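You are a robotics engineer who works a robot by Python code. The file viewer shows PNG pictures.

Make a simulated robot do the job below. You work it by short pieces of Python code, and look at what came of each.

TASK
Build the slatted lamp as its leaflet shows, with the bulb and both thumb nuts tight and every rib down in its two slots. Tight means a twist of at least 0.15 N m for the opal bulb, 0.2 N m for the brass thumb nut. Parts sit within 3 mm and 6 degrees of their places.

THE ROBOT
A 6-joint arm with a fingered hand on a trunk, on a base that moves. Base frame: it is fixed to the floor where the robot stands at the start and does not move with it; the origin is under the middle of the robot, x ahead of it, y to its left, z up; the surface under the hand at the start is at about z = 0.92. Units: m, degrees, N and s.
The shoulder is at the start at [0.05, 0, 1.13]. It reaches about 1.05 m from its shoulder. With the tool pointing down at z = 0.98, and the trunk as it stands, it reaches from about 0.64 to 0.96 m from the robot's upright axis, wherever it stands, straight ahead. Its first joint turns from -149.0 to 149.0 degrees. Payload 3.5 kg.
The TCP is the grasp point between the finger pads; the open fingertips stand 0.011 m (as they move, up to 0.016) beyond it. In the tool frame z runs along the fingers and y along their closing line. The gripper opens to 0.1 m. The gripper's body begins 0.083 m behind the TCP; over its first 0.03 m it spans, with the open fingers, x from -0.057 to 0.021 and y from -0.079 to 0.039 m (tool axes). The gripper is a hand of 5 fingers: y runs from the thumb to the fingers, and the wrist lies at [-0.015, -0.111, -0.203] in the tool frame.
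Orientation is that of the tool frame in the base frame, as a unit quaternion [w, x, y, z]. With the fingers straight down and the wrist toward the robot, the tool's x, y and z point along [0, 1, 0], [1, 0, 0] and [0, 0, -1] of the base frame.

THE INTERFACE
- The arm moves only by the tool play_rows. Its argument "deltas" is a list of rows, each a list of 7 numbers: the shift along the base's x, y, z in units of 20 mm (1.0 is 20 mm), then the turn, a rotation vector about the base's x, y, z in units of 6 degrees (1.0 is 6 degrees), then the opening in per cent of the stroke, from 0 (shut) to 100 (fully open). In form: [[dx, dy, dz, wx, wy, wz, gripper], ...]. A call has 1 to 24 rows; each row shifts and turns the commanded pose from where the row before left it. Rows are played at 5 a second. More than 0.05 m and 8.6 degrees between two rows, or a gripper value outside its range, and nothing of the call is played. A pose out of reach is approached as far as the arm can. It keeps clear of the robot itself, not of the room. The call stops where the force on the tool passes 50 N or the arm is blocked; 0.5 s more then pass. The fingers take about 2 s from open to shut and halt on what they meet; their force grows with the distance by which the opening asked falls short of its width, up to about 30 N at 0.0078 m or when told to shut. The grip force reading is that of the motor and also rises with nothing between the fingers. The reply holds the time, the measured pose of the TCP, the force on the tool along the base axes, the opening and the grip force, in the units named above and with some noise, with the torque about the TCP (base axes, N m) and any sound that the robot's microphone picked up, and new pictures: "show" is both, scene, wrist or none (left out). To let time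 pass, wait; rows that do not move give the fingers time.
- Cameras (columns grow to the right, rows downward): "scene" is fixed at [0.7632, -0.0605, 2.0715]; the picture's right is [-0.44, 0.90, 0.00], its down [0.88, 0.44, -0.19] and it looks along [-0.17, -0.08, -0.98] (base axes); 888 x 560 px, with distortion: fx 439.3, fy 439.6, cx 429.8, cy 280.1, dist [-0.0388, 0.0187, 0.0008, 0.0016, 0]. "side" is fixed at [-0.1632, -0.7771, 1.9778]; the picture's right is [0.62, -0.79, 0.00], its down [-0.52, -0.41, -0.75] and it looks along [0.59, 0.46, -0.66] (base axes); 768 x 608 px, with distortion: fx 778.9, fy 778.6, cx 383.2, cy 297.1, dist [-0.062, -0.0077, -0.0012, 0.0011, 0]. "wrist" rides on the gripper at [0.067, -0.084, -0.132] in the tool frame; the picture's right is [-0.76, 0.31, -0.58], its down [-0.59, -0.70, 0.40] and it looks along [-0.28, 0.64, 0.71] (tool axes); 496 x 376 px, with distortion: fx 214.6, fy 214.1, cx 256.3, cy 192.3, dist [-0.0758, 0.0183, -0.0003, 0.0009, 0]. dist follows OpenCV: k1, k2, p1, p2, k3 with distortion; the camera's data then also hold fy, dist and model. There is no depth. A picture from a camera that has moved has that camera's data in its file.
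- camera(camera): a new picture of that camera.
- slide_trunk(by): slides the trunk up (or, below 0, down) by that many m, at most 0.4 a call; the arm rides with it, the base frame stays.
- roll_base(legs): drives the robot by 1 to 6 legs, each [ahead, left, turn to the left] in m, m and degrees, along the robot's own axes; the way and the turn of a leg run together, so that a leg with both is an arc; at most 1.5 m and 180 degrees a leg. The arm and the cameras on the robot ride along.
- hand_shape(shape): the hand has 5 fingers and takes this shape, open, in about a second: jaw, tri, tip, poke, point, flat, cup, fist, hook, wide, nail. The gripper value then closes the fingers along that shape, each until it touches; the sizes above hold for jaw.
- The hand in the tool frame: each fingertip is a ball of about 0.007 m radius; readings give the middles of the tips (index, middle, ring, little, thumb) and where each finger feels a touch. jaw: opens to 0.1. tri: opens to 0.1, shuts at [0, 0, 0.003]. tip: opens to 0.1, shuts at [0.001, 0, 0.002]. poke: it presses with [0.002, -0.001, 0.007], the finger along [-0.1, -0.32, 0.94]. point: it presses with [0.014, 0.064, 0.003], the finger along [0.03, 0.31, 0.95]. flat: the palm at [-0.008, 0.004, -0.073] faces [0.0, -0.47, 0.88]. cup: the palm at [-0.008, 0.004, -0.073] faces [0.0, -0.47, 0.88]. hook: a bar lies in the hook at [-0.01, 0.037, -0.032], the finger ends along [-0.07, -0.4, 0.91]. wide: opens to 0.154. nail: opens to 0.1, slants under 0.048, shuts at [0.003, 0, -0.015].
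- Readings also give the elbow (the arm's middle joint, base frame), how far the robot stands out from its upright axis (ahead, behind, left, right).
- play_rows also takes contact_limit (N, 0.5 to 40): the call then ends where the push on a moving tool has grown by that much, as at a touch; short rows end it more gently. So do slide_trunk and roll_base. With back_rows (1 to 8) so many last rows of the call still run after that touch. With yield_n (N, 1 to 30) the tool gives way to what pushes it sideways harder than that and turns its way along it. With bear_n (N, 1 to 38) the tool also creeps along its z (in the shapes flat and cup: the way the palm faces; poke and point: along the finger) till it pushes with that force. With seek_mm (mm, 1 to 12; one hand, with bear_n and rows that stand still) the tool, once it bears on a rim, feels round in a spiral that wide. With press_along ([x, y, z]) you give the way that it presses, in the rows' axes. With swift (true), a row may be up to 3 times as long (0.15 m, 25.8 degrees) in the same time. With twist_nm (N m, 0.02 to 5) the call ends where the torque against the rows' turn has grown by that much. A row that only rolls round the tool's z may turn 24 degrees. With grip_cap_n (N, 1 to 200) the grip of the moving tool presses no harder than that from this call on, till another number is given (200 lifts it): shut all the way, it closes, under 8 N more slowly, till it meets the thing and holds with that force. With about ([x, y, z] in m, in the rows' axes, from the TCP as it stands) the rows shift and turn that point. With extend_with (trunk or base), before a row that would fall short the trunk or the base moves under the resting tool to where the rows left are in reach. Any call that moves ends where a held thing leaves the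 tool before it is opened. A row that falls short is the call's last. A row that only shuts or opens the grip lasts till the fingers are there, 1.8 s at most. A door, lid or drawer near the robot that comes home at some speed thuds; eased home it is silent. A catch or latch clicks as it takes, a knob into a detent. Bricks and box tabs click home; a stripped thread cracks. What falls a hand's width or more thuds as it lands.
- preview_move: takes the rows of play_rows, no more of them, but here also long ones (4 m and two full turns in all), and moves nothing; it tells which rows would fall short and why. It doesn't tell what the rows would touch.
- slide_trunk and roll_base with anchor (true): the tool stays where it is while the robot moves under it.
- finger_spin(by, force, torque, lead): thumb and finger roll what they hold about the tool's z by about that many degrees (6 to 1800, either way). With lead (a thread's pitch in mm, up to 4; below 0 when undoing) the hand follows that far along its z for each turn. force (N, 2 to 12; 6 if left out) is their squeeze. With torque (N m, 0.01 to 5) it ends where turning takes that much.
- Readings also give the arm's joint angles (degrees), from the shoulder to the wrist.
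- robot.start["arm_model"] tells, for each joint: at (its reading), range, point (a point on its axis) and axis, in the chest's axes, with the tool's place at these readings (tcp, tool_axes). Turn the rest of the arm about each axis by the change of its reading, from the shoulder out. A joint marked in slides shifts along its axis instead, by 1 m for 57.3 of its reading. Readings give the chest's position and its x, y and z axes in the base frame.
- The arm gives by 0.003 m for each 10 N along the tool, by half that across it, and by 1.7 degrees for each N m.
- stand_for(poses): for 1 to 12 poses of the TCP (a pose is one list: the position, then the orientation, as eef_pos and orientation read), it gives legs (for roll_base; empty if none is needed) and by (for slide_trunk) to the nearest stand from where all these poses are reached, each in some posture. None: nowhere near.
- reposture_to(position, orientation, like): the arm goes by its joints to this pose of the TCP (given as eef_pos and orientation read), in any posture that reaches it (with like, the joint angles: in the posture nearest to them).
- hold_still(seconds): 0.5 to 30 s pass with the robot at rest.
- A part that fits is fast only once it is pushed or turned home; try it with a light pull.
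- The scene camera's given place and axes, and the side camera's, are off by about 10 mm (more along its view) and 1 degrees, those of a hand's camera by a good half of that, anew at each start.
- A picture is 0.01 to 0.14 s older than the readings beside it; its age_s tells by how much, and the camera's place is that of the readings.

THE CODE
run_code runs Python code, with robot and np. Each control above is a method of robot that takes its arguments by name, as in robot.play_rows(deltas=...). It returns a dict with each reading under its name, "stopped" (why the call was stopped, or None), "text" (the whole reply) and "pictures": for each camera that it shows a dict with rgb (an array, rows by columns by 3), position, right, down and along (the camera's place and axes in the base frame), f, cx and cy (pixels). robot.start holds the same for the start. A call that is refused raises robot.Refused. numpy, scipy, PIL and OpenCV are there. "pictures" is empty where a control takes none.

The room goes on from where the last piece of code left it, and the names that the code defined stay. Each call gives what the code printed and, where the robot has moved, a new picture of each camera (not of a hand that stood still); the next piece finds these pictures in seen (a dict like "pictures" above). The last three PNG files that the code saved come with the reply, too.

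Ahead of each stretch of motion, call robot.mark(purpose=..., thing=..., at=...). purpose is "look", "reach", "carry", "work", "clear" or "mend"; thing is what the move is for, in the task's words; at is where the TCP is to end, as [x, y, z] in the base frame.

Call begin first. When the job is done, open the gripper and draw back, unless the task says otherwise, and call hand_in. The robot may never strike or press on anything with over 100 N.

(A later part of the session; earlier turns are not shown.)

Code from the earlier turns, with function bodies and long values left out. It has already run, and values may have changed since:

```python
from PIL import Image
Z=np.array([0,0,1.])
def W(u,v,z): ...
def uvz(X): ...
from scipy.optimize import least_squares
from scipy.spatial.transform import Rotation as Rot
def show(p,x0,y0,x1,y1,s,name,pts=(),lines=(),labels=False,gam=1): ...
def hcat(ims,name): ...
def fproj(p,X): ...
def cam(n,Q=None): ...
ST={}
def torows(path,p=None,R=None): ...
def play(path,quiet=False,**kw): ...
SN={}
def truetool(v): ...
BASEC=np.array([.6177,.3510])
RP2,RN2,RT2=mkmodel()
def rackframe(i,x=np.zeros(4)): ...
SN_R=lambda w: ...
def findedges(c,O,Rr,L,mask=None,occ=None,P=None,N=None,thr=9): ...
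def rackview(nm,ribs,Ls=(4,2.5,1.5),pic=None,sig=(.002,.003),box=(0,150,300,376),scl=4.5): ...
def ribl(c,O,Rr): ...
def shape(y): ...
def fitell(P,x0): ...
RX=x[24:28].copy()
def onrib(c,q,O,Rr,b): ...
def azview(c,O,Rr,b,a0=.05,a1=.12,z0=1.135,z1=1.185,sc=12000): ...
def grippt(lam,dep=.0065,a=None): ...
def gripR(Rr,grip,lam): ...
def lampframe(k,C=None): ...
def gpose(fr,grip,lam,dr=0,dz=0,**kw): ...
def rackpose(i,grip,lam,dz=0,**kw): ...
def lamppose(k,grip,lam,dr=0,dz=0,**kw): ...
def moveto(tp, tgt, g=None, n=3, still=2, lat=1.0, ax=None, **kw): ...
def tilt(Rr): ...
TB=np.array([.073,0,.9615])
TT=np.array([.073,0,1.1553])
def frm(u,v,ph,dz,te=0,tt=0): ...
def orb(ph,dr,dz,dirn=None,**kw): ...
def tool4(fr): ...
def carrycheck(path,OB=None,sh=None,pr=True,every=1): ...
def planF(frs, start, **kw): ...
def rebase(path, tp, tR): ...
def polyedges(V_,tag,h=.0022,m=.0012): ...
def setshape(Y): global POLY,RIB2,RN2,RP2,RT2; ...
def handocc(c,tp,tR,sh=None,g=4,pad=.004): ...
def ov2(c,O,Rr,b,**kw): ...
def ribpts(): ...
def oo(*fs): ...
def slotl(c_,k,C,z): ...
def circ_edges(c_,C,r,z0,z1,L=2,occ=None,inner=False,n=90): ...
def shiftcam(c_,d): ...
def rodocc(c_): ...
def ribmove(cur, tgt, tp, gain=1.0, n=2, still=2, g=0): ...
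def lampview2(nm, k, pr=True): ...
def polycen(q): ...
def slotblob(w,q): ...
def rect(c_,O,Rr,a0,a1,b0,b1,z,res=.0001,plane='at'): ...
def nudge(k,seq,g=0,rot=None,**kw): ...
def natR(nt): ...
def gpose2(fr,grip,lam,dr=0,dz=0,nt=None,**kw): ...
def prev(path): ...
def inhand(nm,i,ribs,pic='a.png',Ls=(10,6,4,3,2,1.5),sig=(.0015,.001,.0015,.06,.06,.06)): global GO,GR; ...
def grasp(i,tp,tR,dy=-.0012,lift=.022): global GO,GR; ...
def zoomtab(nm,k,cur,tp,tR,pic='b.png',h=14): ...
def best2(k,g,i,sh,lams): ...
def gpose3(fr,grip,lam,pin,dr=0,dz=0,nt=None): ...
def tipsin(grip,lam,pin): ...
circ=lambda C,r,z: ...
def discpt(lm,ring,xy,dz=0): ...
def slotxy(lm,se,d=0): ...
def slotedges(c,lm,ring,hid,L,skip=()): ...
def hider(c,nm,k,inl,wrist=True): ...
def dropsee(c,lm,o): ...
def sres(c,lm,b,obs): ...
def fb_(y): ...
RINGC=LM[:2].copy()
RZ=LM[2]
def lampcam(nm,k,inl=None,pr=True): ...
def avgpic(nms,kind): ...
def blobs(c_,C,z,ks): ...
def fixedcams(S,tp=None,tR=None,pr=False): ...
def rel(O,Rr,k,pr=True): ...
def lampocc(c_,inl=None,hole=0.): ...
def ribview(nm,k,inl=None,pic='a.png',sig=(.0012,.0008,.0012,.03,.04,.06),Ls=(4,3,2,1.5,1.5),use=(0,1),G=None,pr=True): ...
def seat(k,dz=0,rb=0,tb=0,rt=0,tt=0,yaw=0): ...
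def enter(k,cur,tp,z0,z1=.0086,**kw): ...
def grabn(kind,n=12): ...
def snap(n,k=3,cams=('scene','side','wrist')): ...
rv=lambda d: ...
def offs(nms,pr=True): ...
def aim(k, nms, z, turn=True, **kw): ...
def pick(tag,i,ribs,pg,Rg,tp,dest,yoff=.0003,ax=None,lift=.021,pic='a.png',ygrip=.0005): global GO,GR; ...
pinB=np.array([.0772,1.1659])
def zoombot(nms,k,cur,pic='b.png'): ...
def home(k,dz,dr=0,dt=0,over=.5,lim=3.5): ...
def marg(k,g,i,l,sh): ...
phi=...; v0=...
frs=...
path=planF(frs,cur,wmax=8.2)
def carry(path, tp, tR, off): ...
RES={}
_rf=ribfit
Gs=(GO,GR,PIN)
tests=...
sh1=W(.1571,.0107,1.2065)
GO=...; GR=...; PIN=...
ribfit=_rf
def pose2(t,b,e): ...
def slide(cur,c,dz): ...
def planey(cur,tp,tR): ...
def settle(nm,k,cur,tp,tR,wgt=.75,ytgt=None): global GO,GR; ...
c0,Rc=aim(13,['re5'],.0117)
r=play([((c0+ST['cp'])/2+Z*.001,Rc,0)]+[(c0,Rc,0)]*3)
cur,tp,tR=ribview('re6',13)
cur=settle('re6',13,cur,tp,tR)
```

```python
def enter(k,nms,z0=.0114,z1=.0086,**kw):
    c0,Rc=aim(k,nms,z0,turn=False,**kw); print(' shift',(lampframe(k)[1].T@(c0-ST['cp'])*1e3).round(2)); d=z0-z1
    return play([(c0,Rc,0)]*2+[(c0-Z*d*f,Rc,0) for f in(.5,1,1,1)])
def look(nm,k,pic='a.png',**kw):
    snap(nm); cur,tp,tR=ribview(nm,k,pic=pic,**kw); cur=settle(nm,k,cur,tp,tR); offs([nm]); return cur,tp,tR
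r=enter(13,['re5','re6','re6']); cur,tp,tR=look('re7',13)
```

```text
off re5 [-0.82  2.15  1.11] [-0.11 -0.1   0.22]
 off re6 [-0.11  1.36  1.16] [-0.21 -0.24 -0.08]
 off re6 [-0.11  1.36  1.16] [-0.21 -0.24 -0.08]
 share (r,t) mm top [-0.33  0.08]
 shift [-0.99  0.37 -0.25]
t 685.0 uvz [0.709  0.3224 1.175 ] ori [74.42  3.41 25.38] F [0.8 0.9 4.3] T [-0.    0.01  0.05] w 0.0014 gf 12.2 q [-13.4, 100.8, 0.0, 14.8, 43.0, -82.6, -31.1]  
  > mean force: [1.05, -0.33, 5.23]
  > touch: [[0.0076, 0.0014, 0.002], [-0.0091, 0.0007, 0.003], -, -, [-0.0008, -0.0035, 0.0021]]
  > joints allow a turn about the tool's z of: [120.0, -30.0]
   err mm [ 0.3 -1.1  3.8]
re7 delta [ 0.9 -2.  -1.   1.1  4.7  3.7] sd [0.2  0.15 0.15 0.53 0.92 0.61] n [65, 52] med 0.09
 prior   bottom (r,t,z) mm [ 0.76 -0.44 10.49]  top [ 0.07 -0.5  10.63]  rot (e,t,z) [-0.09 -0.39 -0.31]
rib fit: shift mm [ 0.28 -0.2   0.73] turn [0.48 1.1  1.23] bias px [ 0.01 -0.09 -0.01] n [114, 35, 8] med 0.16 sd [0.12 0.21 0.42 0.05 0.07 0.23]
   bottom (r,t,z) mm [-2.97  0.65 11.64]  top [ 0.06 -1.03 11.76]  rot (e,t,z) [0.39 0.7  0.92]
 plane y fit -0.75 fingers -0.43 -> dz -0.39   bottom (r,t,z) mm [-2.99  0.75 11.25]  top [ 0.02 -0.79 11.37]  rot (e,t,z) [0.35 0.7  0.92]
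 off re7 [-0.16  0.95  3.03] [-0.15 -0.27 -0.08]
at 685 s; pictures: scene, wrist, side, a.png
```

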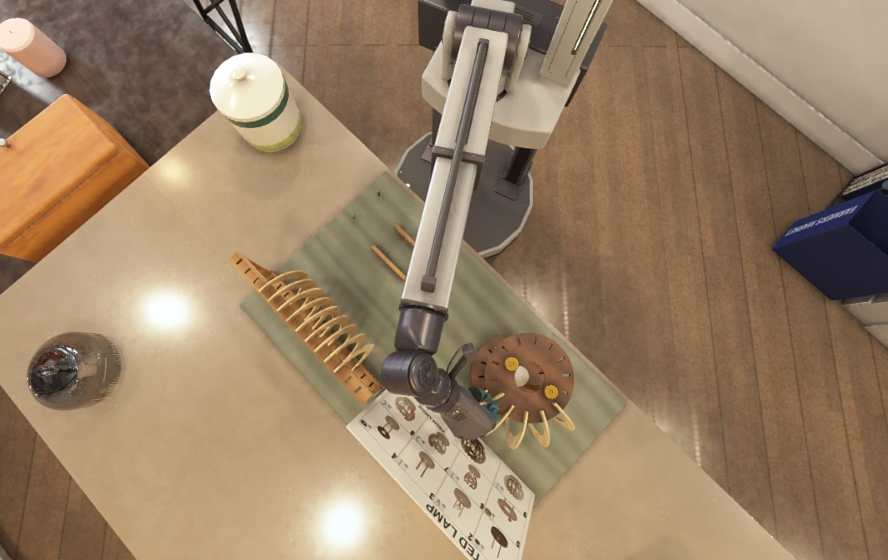

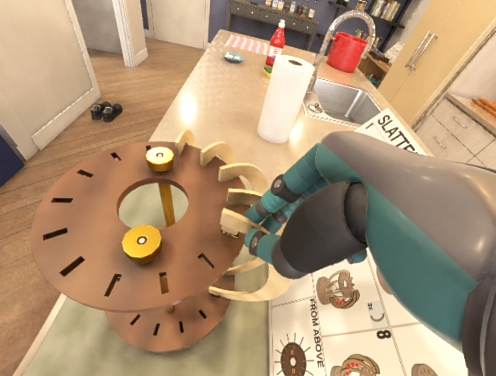

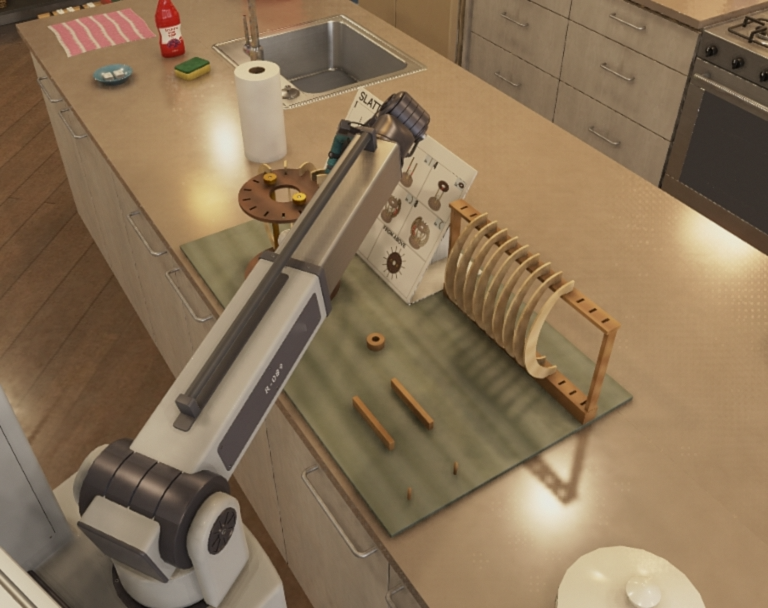

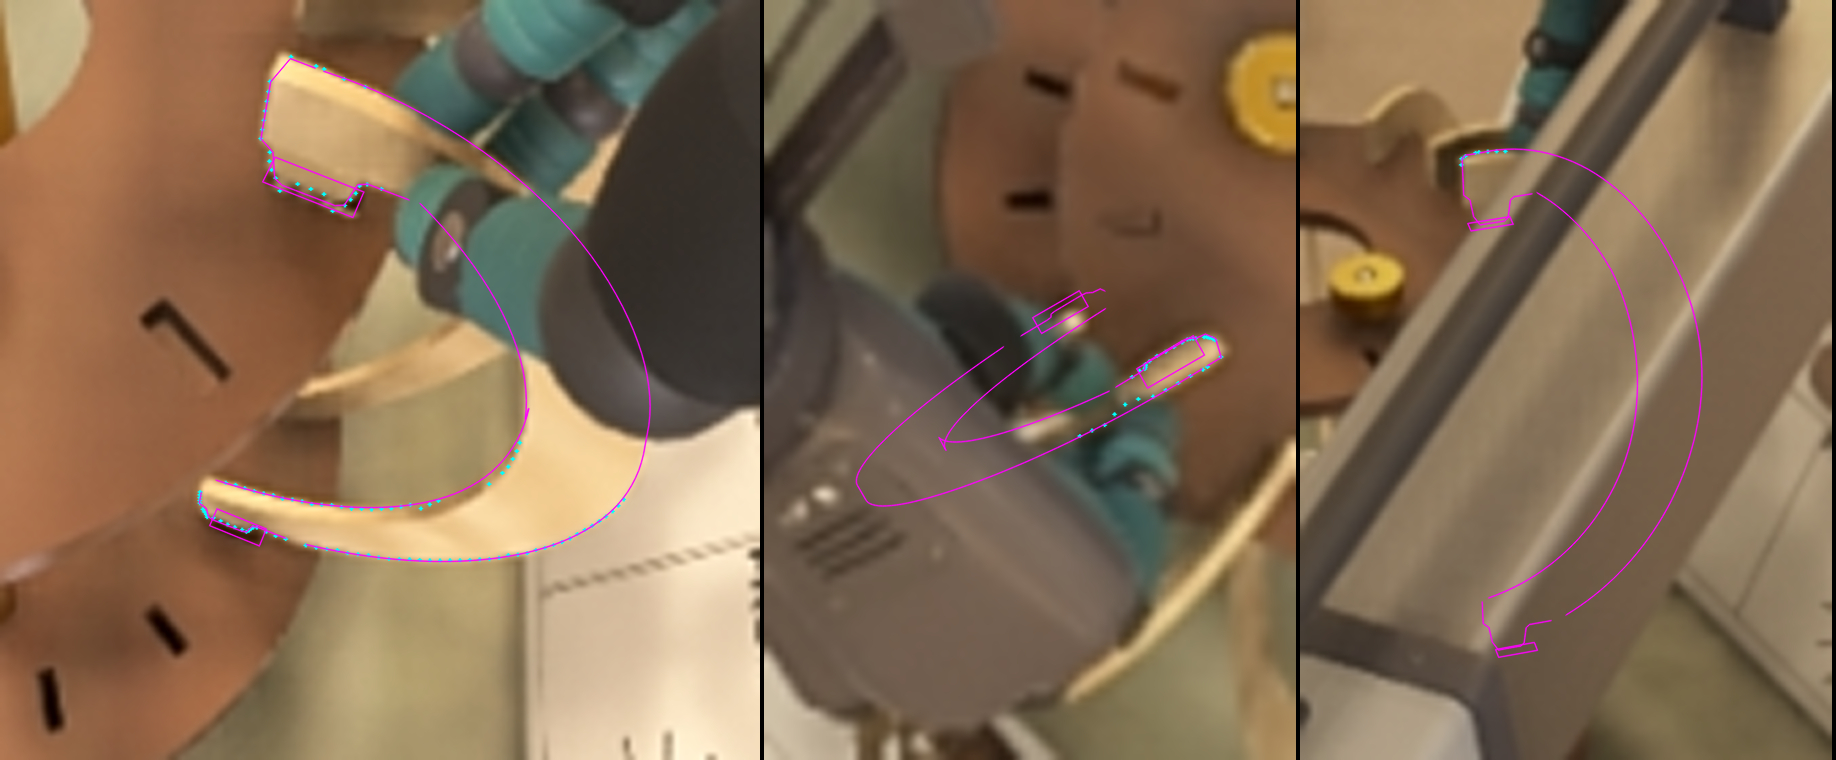

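```python
def tabzoom(nms,k,flip=True,pic='b.png'):
    rows=[]
    for C,z in((RINGC,RZ),(BASEC,.9615)):
        ims2=[]
        for nm in nms:
            c=cam(nm); im=rect(c,*lampframe(k,C),.060,.088,-.009,.009,z,res=.00005); im=im[::-1].copy()
            for t in(-.00247,.00247): im[int((.009-t)/.00005),::4]=(255,0,255)
            for a in(.073-.0076,.073+.0076): im[::4,int((a-.06)/.00005)]=(255,0,255)
            ims2.append(im)
        rows.append(np.hstack(ims2))
    Image.fromarray(np.vstack(rows)).save(pic)
tabzoom(['re5','re6','re7'],13)
c=cam('re7'); F=lampframe(13,RINGC); print((F[1].T@(c['position']-F[0])-[.073,0,RZ]).round(4))
hcat([show(SN[n]['wrist'],215,205,250,242,17,None) for n in('re5','re6','re7')],'a.png')
```

```text
[ 0.0175 -0.0941  0.1622]
at 685 s; pictures: b.png, a.png
```

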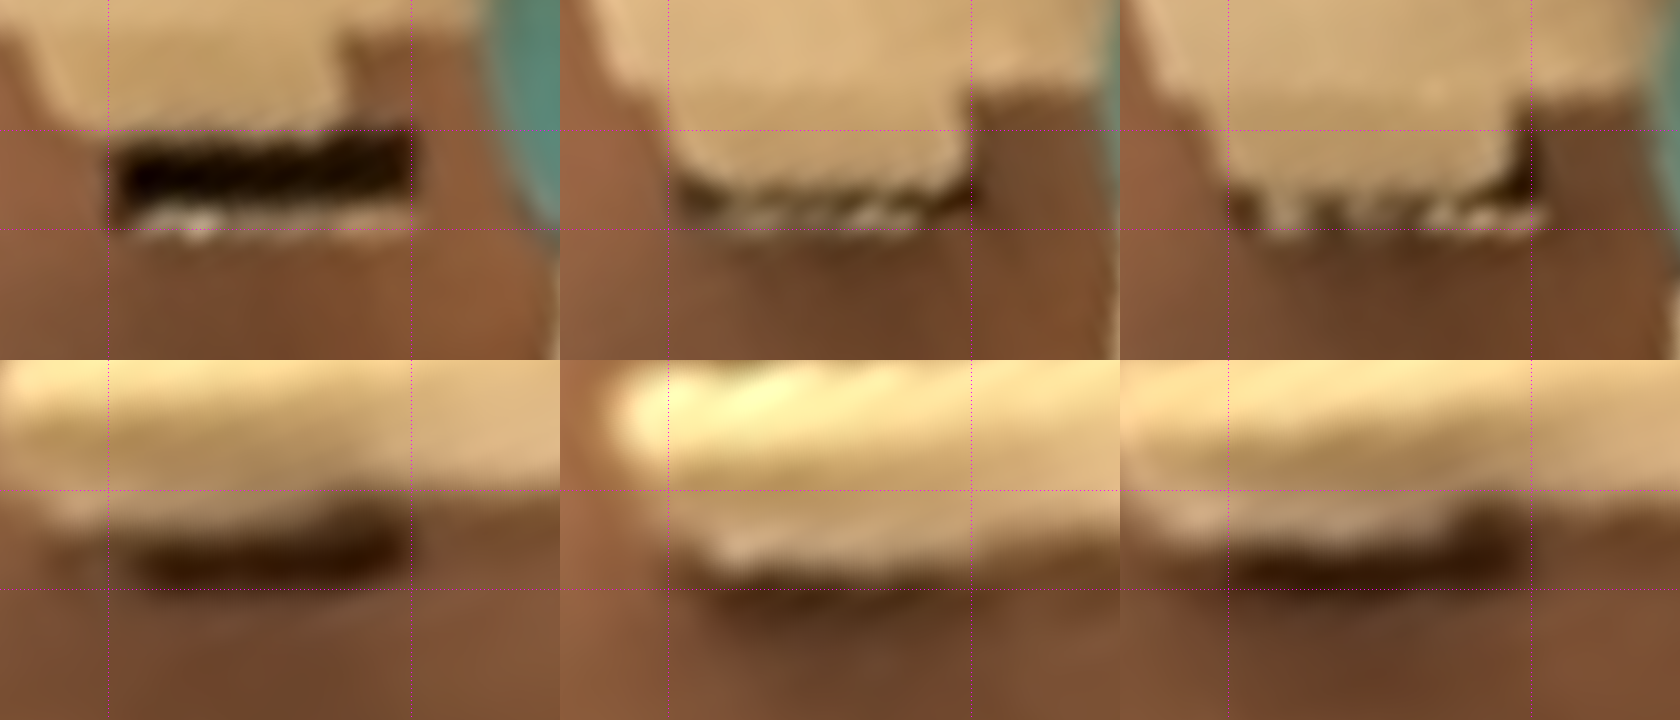

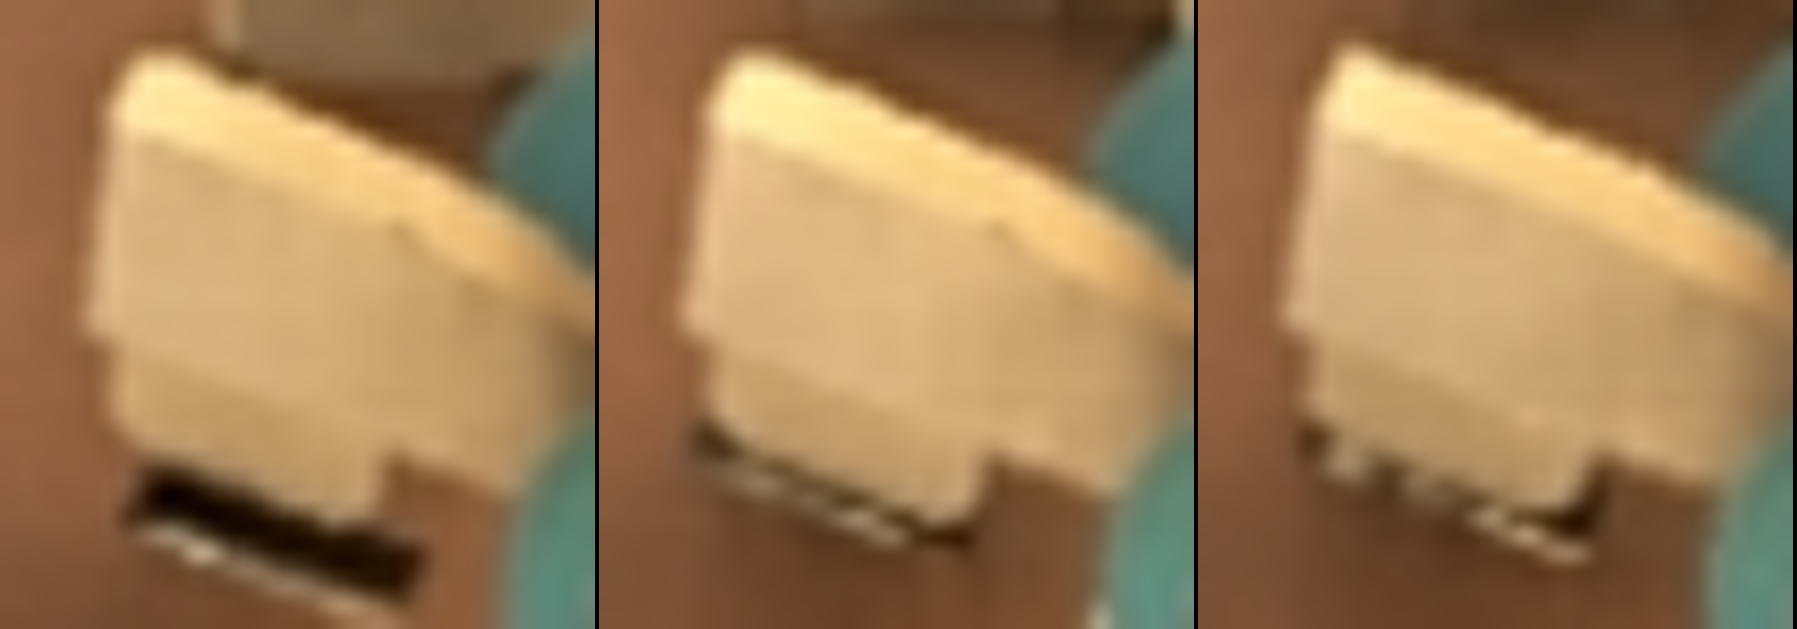

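```python
def zpin(cur,tp,tR): return (cur[1].T@(tp+tR@[0,0,.003]-cur[0]))[2]
def settle(nm,k,cur,tp,tR,dz=None,wgt=.85):
    global GO,GR
    c=cam(nm); z0=zpin(cur,tp,tR); z1=zpin(slide(cur,c,.001),tp,tR); dzp=(ZP-z0)/(z1-z0)*.001; F=np.array(SN[nm]['r']['fingertips'])
    dz=wgt*dzp if dz is None else dz; cur=slide(cur,c,dz); print(' by pick height dz %.2f used %.2f; plane y %.2f fingers %.2f'%(dzp*1e3,dz*1e3,planey(cur,tp,tR)*1e3,(((F[0,1]+F[1,1])/2+F[4,1])/2+.00055)*1e3),end=''); rel(*cur,k); GO,GR=tR.T@(cur[0]-tp),tR.T@cur[1]; return cur
def look(nm,k,pic='a.png',dz=None,**kw):
    snap(nm); cur,tp,tR=ribview(nm,k,pic=pic,**kw); cur=settle(nm,k,cur,tp,tR,dz); offs([nm]); return cur,tp,tR
p2,R2=truetool('re2'); O,Rr=rackframe(2,RX); ZP=PIN[1]+.00022; print(zpin((O,Rr),p2,R2),ZP)
cur,tp,tR=ribview('re6',13,pic=None,pr=False); cur6=settle('re6',13,cur,tp,tR,dz=-.0016); G6=(GO.copy(),GR.copy())
cur,tp,tR=ribview('re7',13,pic=None,pr=False); cur=settle('re7',13,cur,tp,tR,dz=-.0015); G7=(GO.copy(),GR.copy())
# expect half of the pivot to spring back
Rh=Rot.from_matrix([G6[1],G7[1]]).mean().as_matrix(); pin3=np.array([PIN[0],0,PIN[1]]); GO=(G6[0]+G6[1]@pin3+G7[0]+G7[1]@pin3)/2-Rh@pin3; GR=Rh
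c0,Rc=aim(13,['re5','re6'],.0118,rb=-.3,rt=-.2); print((uvz(c0-ST['cp'])*1e3).round(2),np.degrees(uvz(Rot.from_matrix(Rc@ST['cR'].T).as_rotvec())).round(2))
robot.mark(purpose='mend',thing='rib',at=[float(a) for a in c0])
r=play([(c0,ST['cR'].copy(),0)]+[(c0,Rc,0)]*3); cur,tp,tR=look('re8',13,dz=-.0016,pic=None); tabzoom(['re6','re7','re8'],13)
```

```text
1.1628153606261706 1.1618224353037443
   bottom (r,t,z) mm [ 1.69 -0.86 12.41]  top [ 1.08 -0.91 12.54]  rot (e,t,z) [-0.1  -0.37 -0.26]
 by pick height dz -1.70 used -1.60; plane y 0.02 fingers -0.43   bottom (r,t,z) mm [ 1.62 -0.46 10.81]  top [ 0.9   0.05 10.94]  rot (e,t,z) [-0.26 -0.4  -0.26]
   bottom (r,t,z) mm [-2.97  0.65 11.68]  top [ 0.05 -1.05 11.81]  rot (e,t,z) [0.4  0.7  0.91]
 by pick height dz -1.74 used -1.50; plane y 0.17 fingers -0.43   bottom (r,t,z) mm [-3.05  1.04 10.18]  top [-0.12 -0.14 10.31]  rot (e,t,z) [0.24 0.68 0.91]
 off re5 [-0.82  2.15  1.11] [-0.11 -0.1   0.22]
 off re6 [-0.11  1.36  1.16] [-0.21 -0.24 -0.08]
[ 0.1  -0.79  3.92] [-0.2  -0.34 -0.48]
t 686.1 uvz [0.7067 0.3222 1.1753] ori [74.39  3.26 25.46] F [-0.5 -0.4  0.5] T [ 0.    0.   -0.02] w 0.0014 gf 12.1 q [-13.4, 101.0, 0.0, 14.8, 42.9, -82.8, -30.9]  
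  > mean force: [0.03, -0.45, -0.03]
  > touch: [[0.0079, 0.0013, 0.0018], [-0.009, 0.0016, 0.0028], -, -, [0.0001, -0.0027, 0.0017]]
  > joints allow a turn about the tool's z of: [120.0, -30.0]
   err mm [-2.1 -0.4  0.2]
re8 delta [ 1.3 -2.   1.1  1.1  3.   4.7] sd [0.2  0.14 0.14 0.5  0.89 0.58] n [65, 51] med 0.10
 prior   bottom (r,t,z) mm [-1.38 -0.24 11.78]  top [-0.25 -0.39 11.92]  rot (e,t,z) [-0.06  0.15  0.35]
rib fit: shift mm [ 0.17 -0.95  1.27] turn [0.38 0.53 0.51] bias px [-0.09 -0.11 -0.04] n [115, 36, 8] med 0.15 sd [0.13 0.23 0.41 0.06 0.08 0.2 ]
   bottom (r,t,z) mm [-3.15 -0.01 13.26]  top [-0.2  -1.42 13.39]  rot (e,t,z) [0.31 0.68 0.85]
 by pick height dz -1.45 used -1.60; plane y 0.15 fingers -0.38   bottom (r,t,z) mm [-3.23  0.4  11.66]  top [-0.39 -0.47 11.79]  rot (e,t,z) [0.15 0.65 0.86]
 off re8 [-0.51  1.5   0.99] [-0.03  0.11  0.42]
at 686 s; pictures: scene, wrist, side, b.png
```

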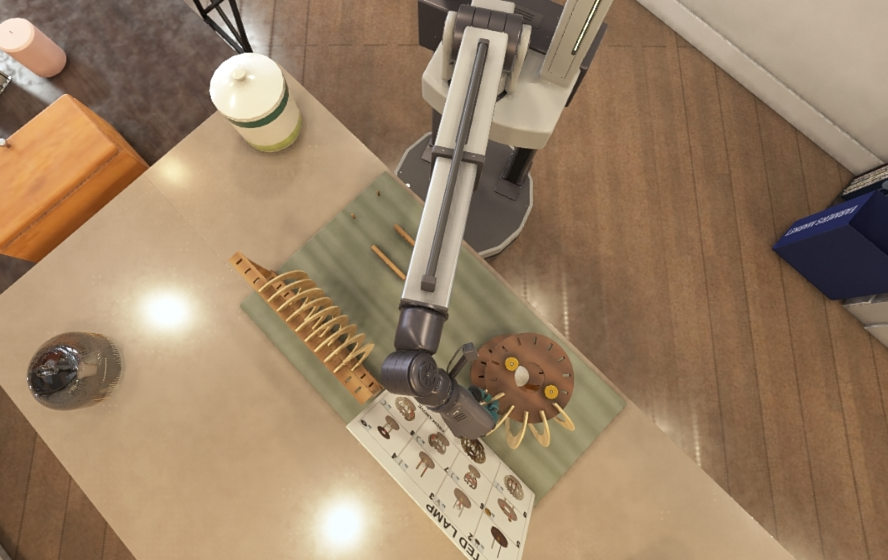

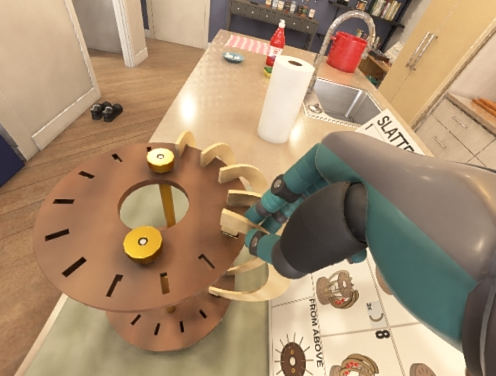

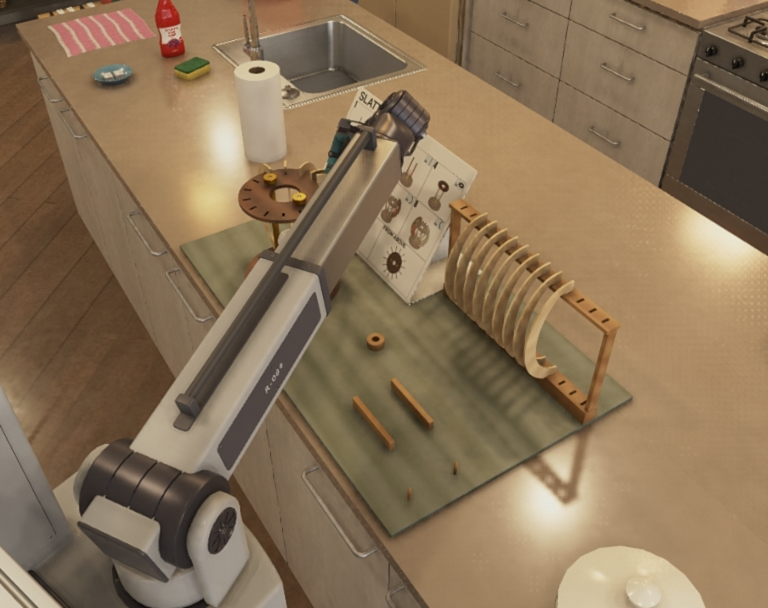

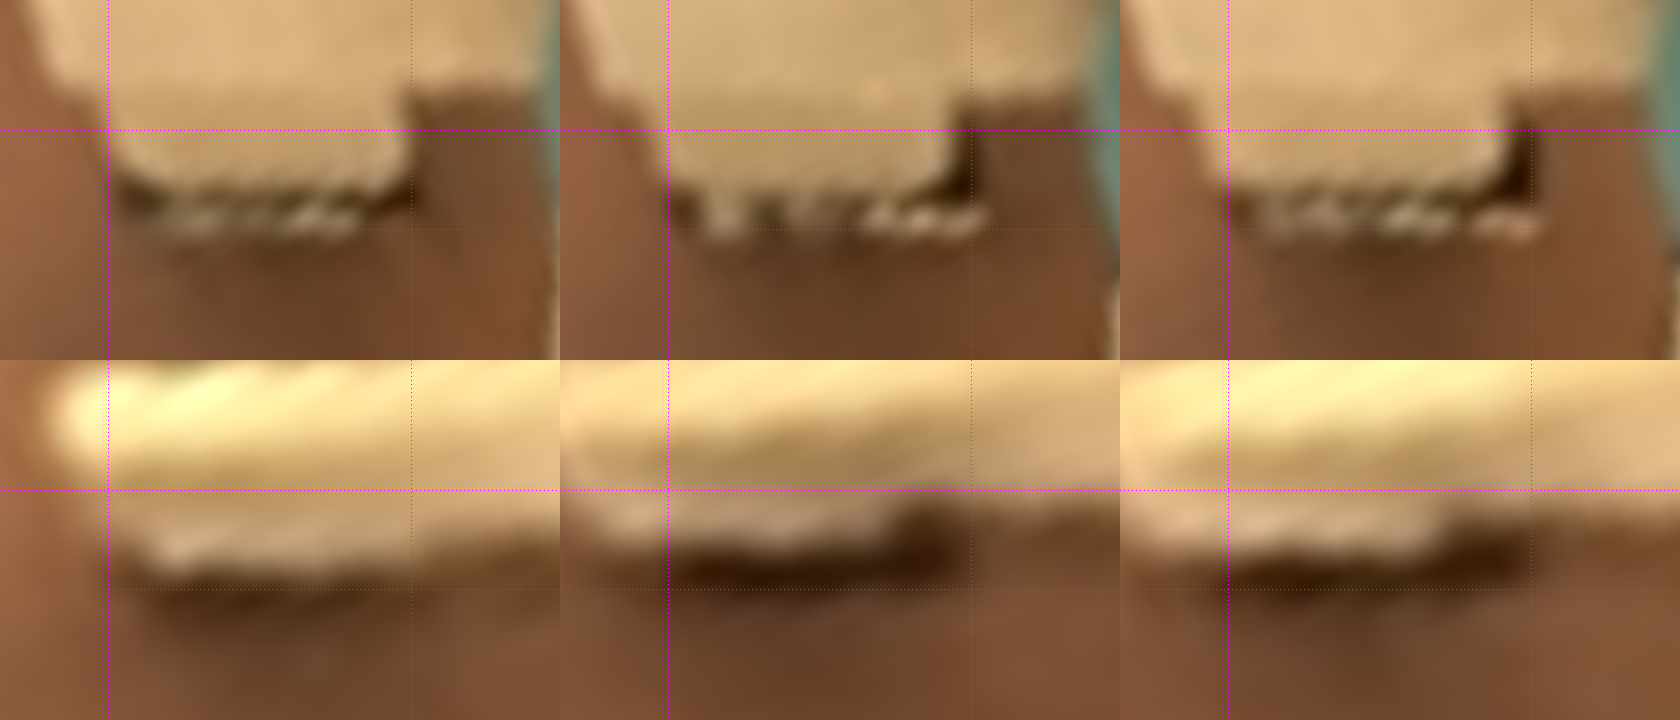

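```python
c0,Rc=aim(13,['re5','re6','re8'],.0112,rb=-.2,rt=-.1,tt=-.1,yaw=.4); print((uvz(c0-ST['cp'])*1e3).round(2),np.degrees(uvz(Rot.from_matrix(Rc@ST['cR'].T).as_rotvec())).round(2))
r=play([(c0,Rc,0)]*3); cur,tp,tR=look('re9',13,dz=-.00155,pic=None); tabzoom(['re7','re8','re9'],13)
```

```text
off re5 [-0.82  2.15  1.11] [-0.11 -0.1   0.22]
 off re6 [-0.11  1.36  1.16] [-0.21 -0.24 -0.08]
 off re8 [-0.51  1.5   0.99] [-0.03  0.11  0.42]
[ 0.09  0.06 -0.22] [-0.37 -0.52 -0.22]
t 686.8 uvz [0.7068 0.3227 1.1748] ori [73.7   2.87 25.04] F [-0.6  0.2  0.5] T [0.03 0.03 0.  ] w 0.0014 gf 12.8 q [-13.6, 101.1, 0.0, 14.7, 42.2, -82.4, -30.5]  
  > mean force: [0.15, -0.11, 0.19]
  > touch: [[0.0077, 0.0009, 0.0021], [-0.0086, 0.0016, 0.0028], -, -, [0.0005, -0.0035, 0.0021]]
  > joints allow a turn about the tool's z of: [120.0, -30.0]
   err mm [-2.1 -0.1 -0.1]
re9 delta [ 0.7 -2.9  0.5  1.2  2.1  6.5] sd [0.2  0.15 0.14 0.5  0.92 0.61] n [65, 49] med 0.10
 prior   bottom (r,t,z) mm [-1.61  0.19 11.33]  top [-0.42  0.2  11.47]  rot (e,t,z) [-0.11  0.17  0.32]
rib fit: shift mm [ 0.18 -1.01  1.7 ] turn [0.16 0.09 0.07] bias px [-0.08 -0.06 -0.07] n [110, 36, 6] med 0.15 sd [0.13 0.23 0.42 0.06 0.09 0.21]
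   bottom (r,t,z) mm [-1.77 -0.25 13.07]  top [-0.25 -0.79 13.2 ]  rot (e,t,z) [0.05 0.26 0.39]
 by pick height dz -1.56 used -1.55; plane y 0.10 fingers -0.38   bottom (r,t,z) mm [-1.84  0.14 11.52]  top [-0.41  0.13 11.65]  rot (e,t,z) [-0.11  0.24  0.39]
 off re9 [-0.63  2.02  1.09] [-0.06  0.24  0.11]
at 687 s; pictures: scene, wrist, side, b.png
```

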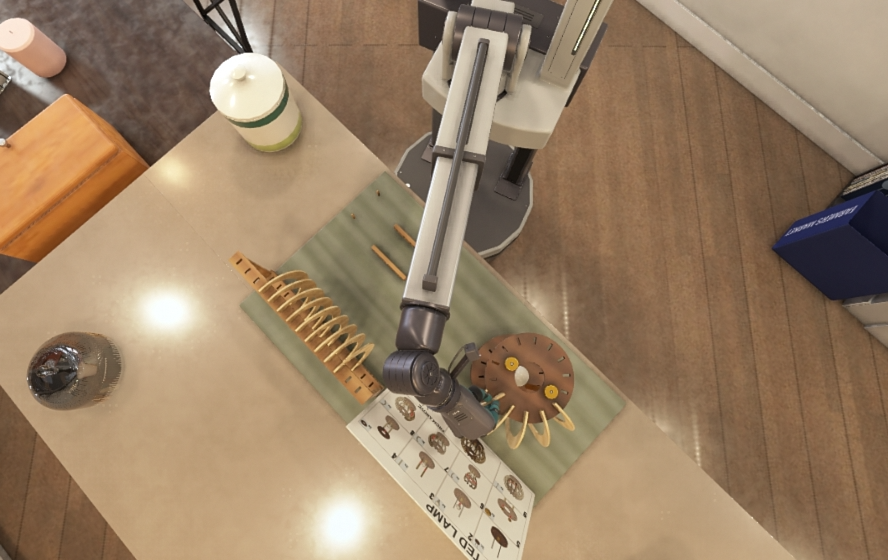

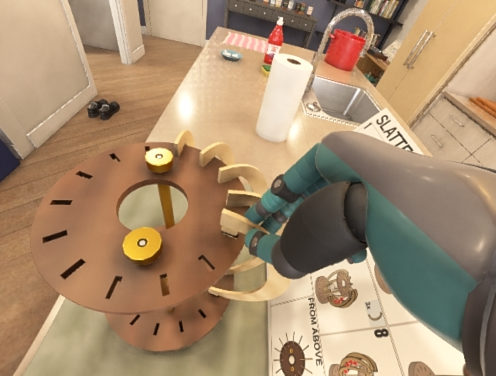

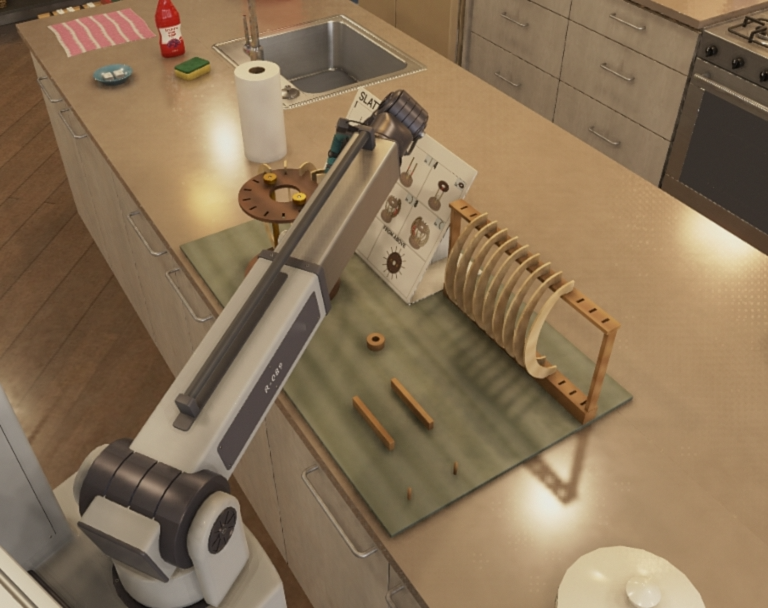

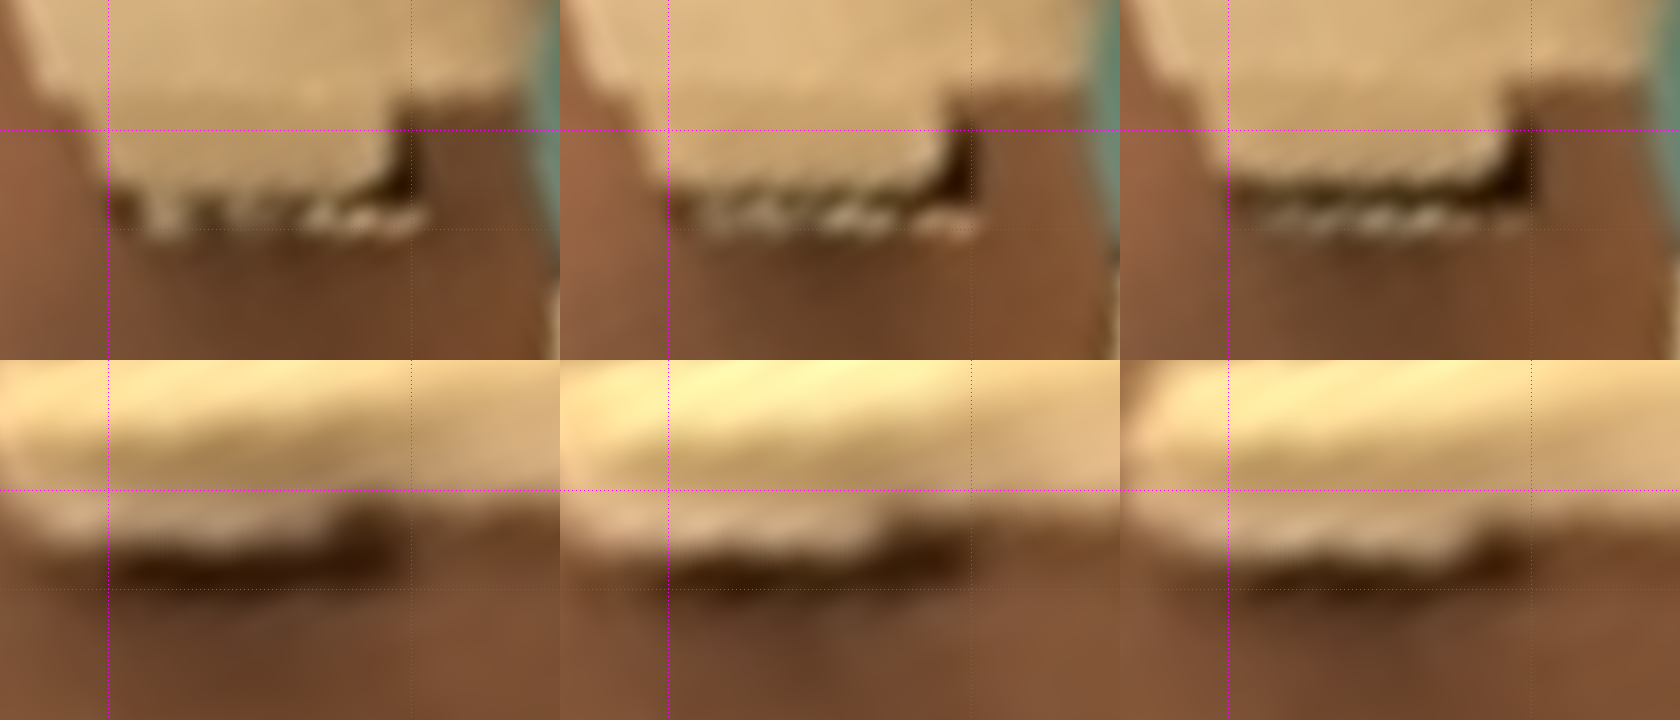

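```python
robot.mark(purpose='carry',thing='rib',at=[float(a) for a in ST['cp']-Z*.011])
r=nudge(13,[(.9,0,-.2),(.9,0,-.4),(.9,0,-1.5),(.9,0,-2.5),(.9,0,-2.5),(.9,0,-2.5)]); cur,tp,tR=look('re10',13,dz=-.00155,pic=None); tabzoom(['re8','re9','re10'],13)
```

```text
t 688.1 uvz [0.7092 0.3231 1.1729] ori [73.7   2.87 25.04] F [-0.3  0.4  0.1] T [-0.01 -0.01  0.01] w 0.0016 gf 12.3 q [-13.5, 101.0, 0.0, 14.8, 42.2, -82.4, -30.7]  
  > mean force: [-0.17, 0.22, -0.08]
  > touch: [[0.0072, 0.0005, 0.0024], [-0.0103, 0.0008, 0.0034], -, -, [-0.0006, -0.0029, 0.0023]]
  > joints allow a turn about the tool's z of: [120.0, -30.0]
   err mm [-0.5  0.6  0.5]
re10 delta [ 1.5 -2.3  0.3  0.2  2.1  6. ] sd [0.23 0.17 0.16 0.55 1.05 0.66] n [65, 50] med 0.11
 prior   bottom (r,t,z) mm [-0.5   0.    9.64]  top [ 0.87 -0.    9.78]  rot (e,t,z) [-0.11  0.22  0.45]
rib fit: shift mm [ 0.4  -1.08  1.25] turn [ 0.06 -0.45 -0.32] bias px [ 0.04 -0.18  0.  ] n [113, 36, 6] med 0.17 sd [0.12 0.24 0.46 0.06 0.08 0.24]
   bottom (r,t,z) mm [ 1.56 -0.74 10.73]  top [ 1.41 -0.94 10.87]  rot (e,t,z) [-0.05 -0.23  0.13]
 by pick height dz -1.27 used -1.55; plane y -0.01 fingers -0.50   bottom (r,t,z) mm [ 1.5  -0.35  9.18]  top [ 1.26 -0.03  9.32]  rot (e,t,z) [-0.21 -0.26  0.13]
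 off re10 [-0.3   1.81  1.72] [-0.06  0.22  0.17]
at 688 s; pictures: scene, wrist, side, b.png
```

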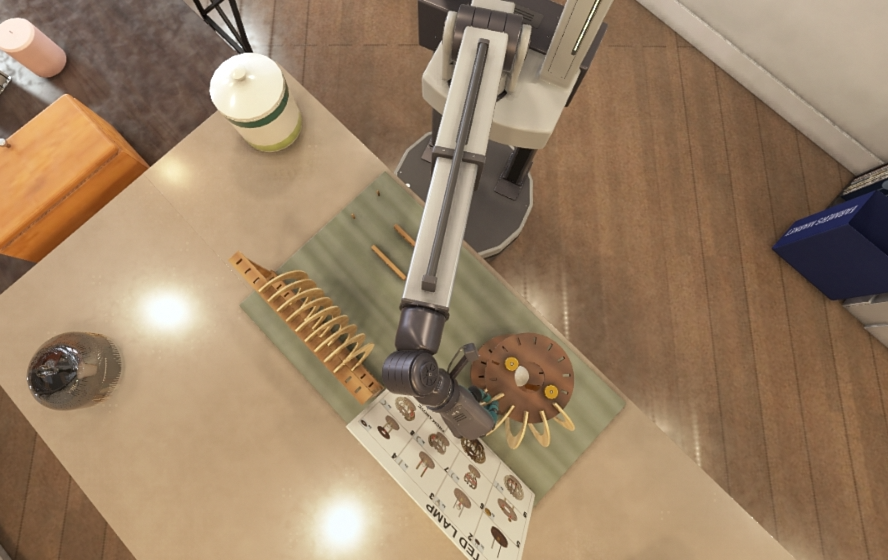

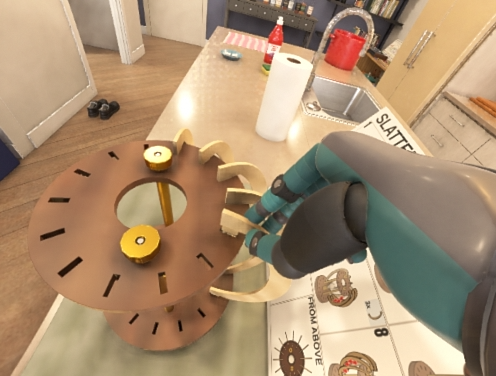

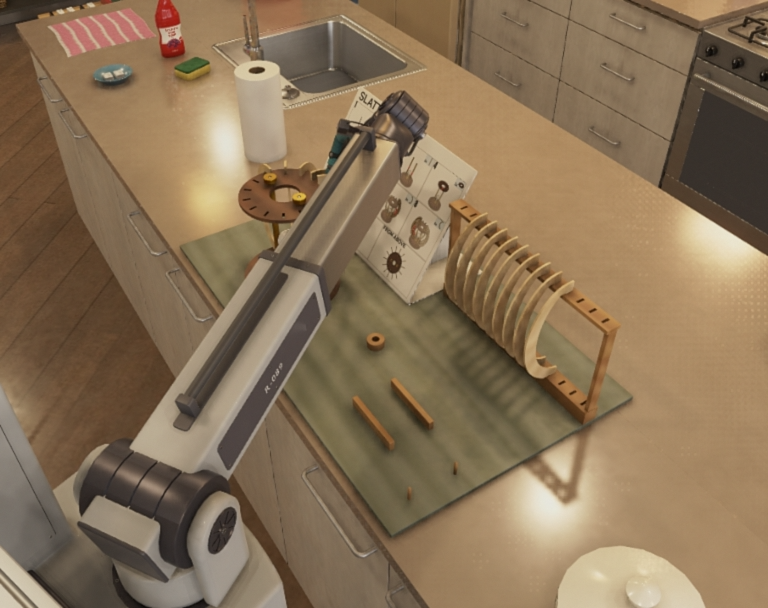

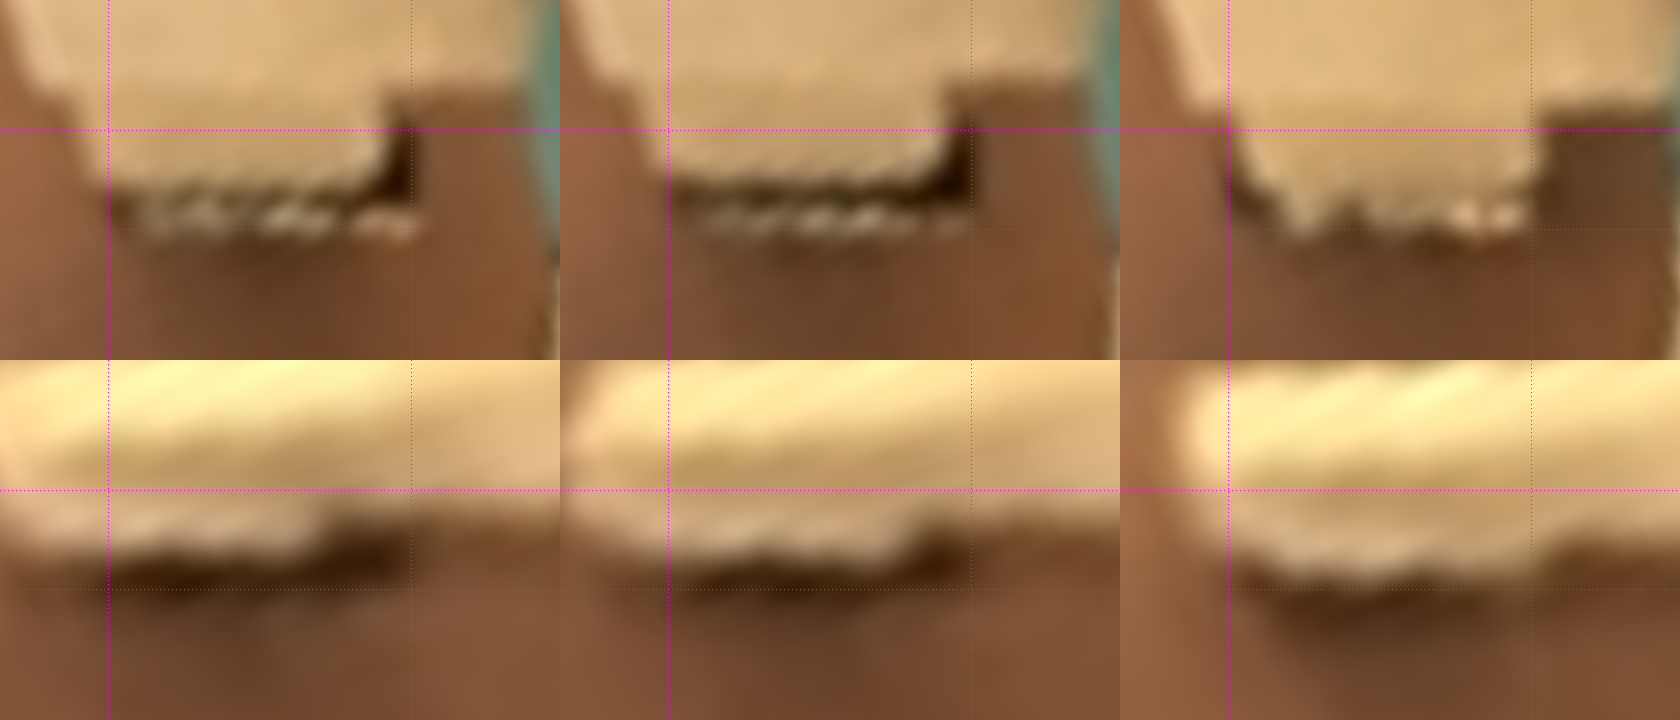

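```python
r=home(13,9.0,dr=-.9); cur,tp,tR=look('re11',13,dz=0); print(zpin(seat(13),tp,tR),ZP)
```

```text
t 689.5 uvz [0.7073 0.3221 1.1646] ori [73.7   2.87 25.04] F [-0.9  0.   0.8] T [-0.01 -0.01 -0.01] w 0.0016 gf 11.9 q [-13.6, 100.3, 0.0, 14.6, 42.3, -81.8, -31.1]  
  > mean force: [0.27, -0.51, 1.4]
  > touch: [[0.0093, 0.0007, 0.0021], [-0.0101, 0.001, 0.0027], -, -, [-0.0007, -0.0032, 0.0018]]
  > joints allow a turn about the tool's z of: [120.0, -30.0]
   err mm [-1.6 -0.6  1.7]
re11 delta [ 1.2 -1.6  0.3  1.1  4.4  4.8] sd [0.18 0.13 0.13 0.5  0.85 0.57] n [65, 55] med 0.11
 prior   bottom (r,t,z) mm [ 0.18 -0.64  0.18]  top [-0.04 -0.32  0.32]  rot (e,t,z) [-0.21 -0.25  0.1 ]
rib fit: shift mm [ 0.01 -0.43  1.07] turn [ 0.17  0.05 -0.71] bias px [-0.04 -0.32 -0.  ] n [90, 36, 4] med 0.11 sd [0.15 0.24 0.45 0.06 0.08 0.3 ]
   bottom (r,t,z) mm [-0.01 -0.18  1.28]  top [-0.04 -0.44  1.42]  rot (e,t,z) [-0.03 -0.2  -0.61]
 by pick height dz -0.80 used 0.00; plane y -0.44 fingers -0.50   bottom (r,t,z) mm [-0.01 -0.18  1.28]  top [-0.04 -0.44  1.42]  rot (e,t,z) [-0.03 -0.2  -0.61]
 off re11 [-0.76  1.62  2.22] [-0.06  0.23  0.14]
1.162303899146849 1.1618224353037443
at 690 s; pictures: scene, wrist, side, a.png
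```

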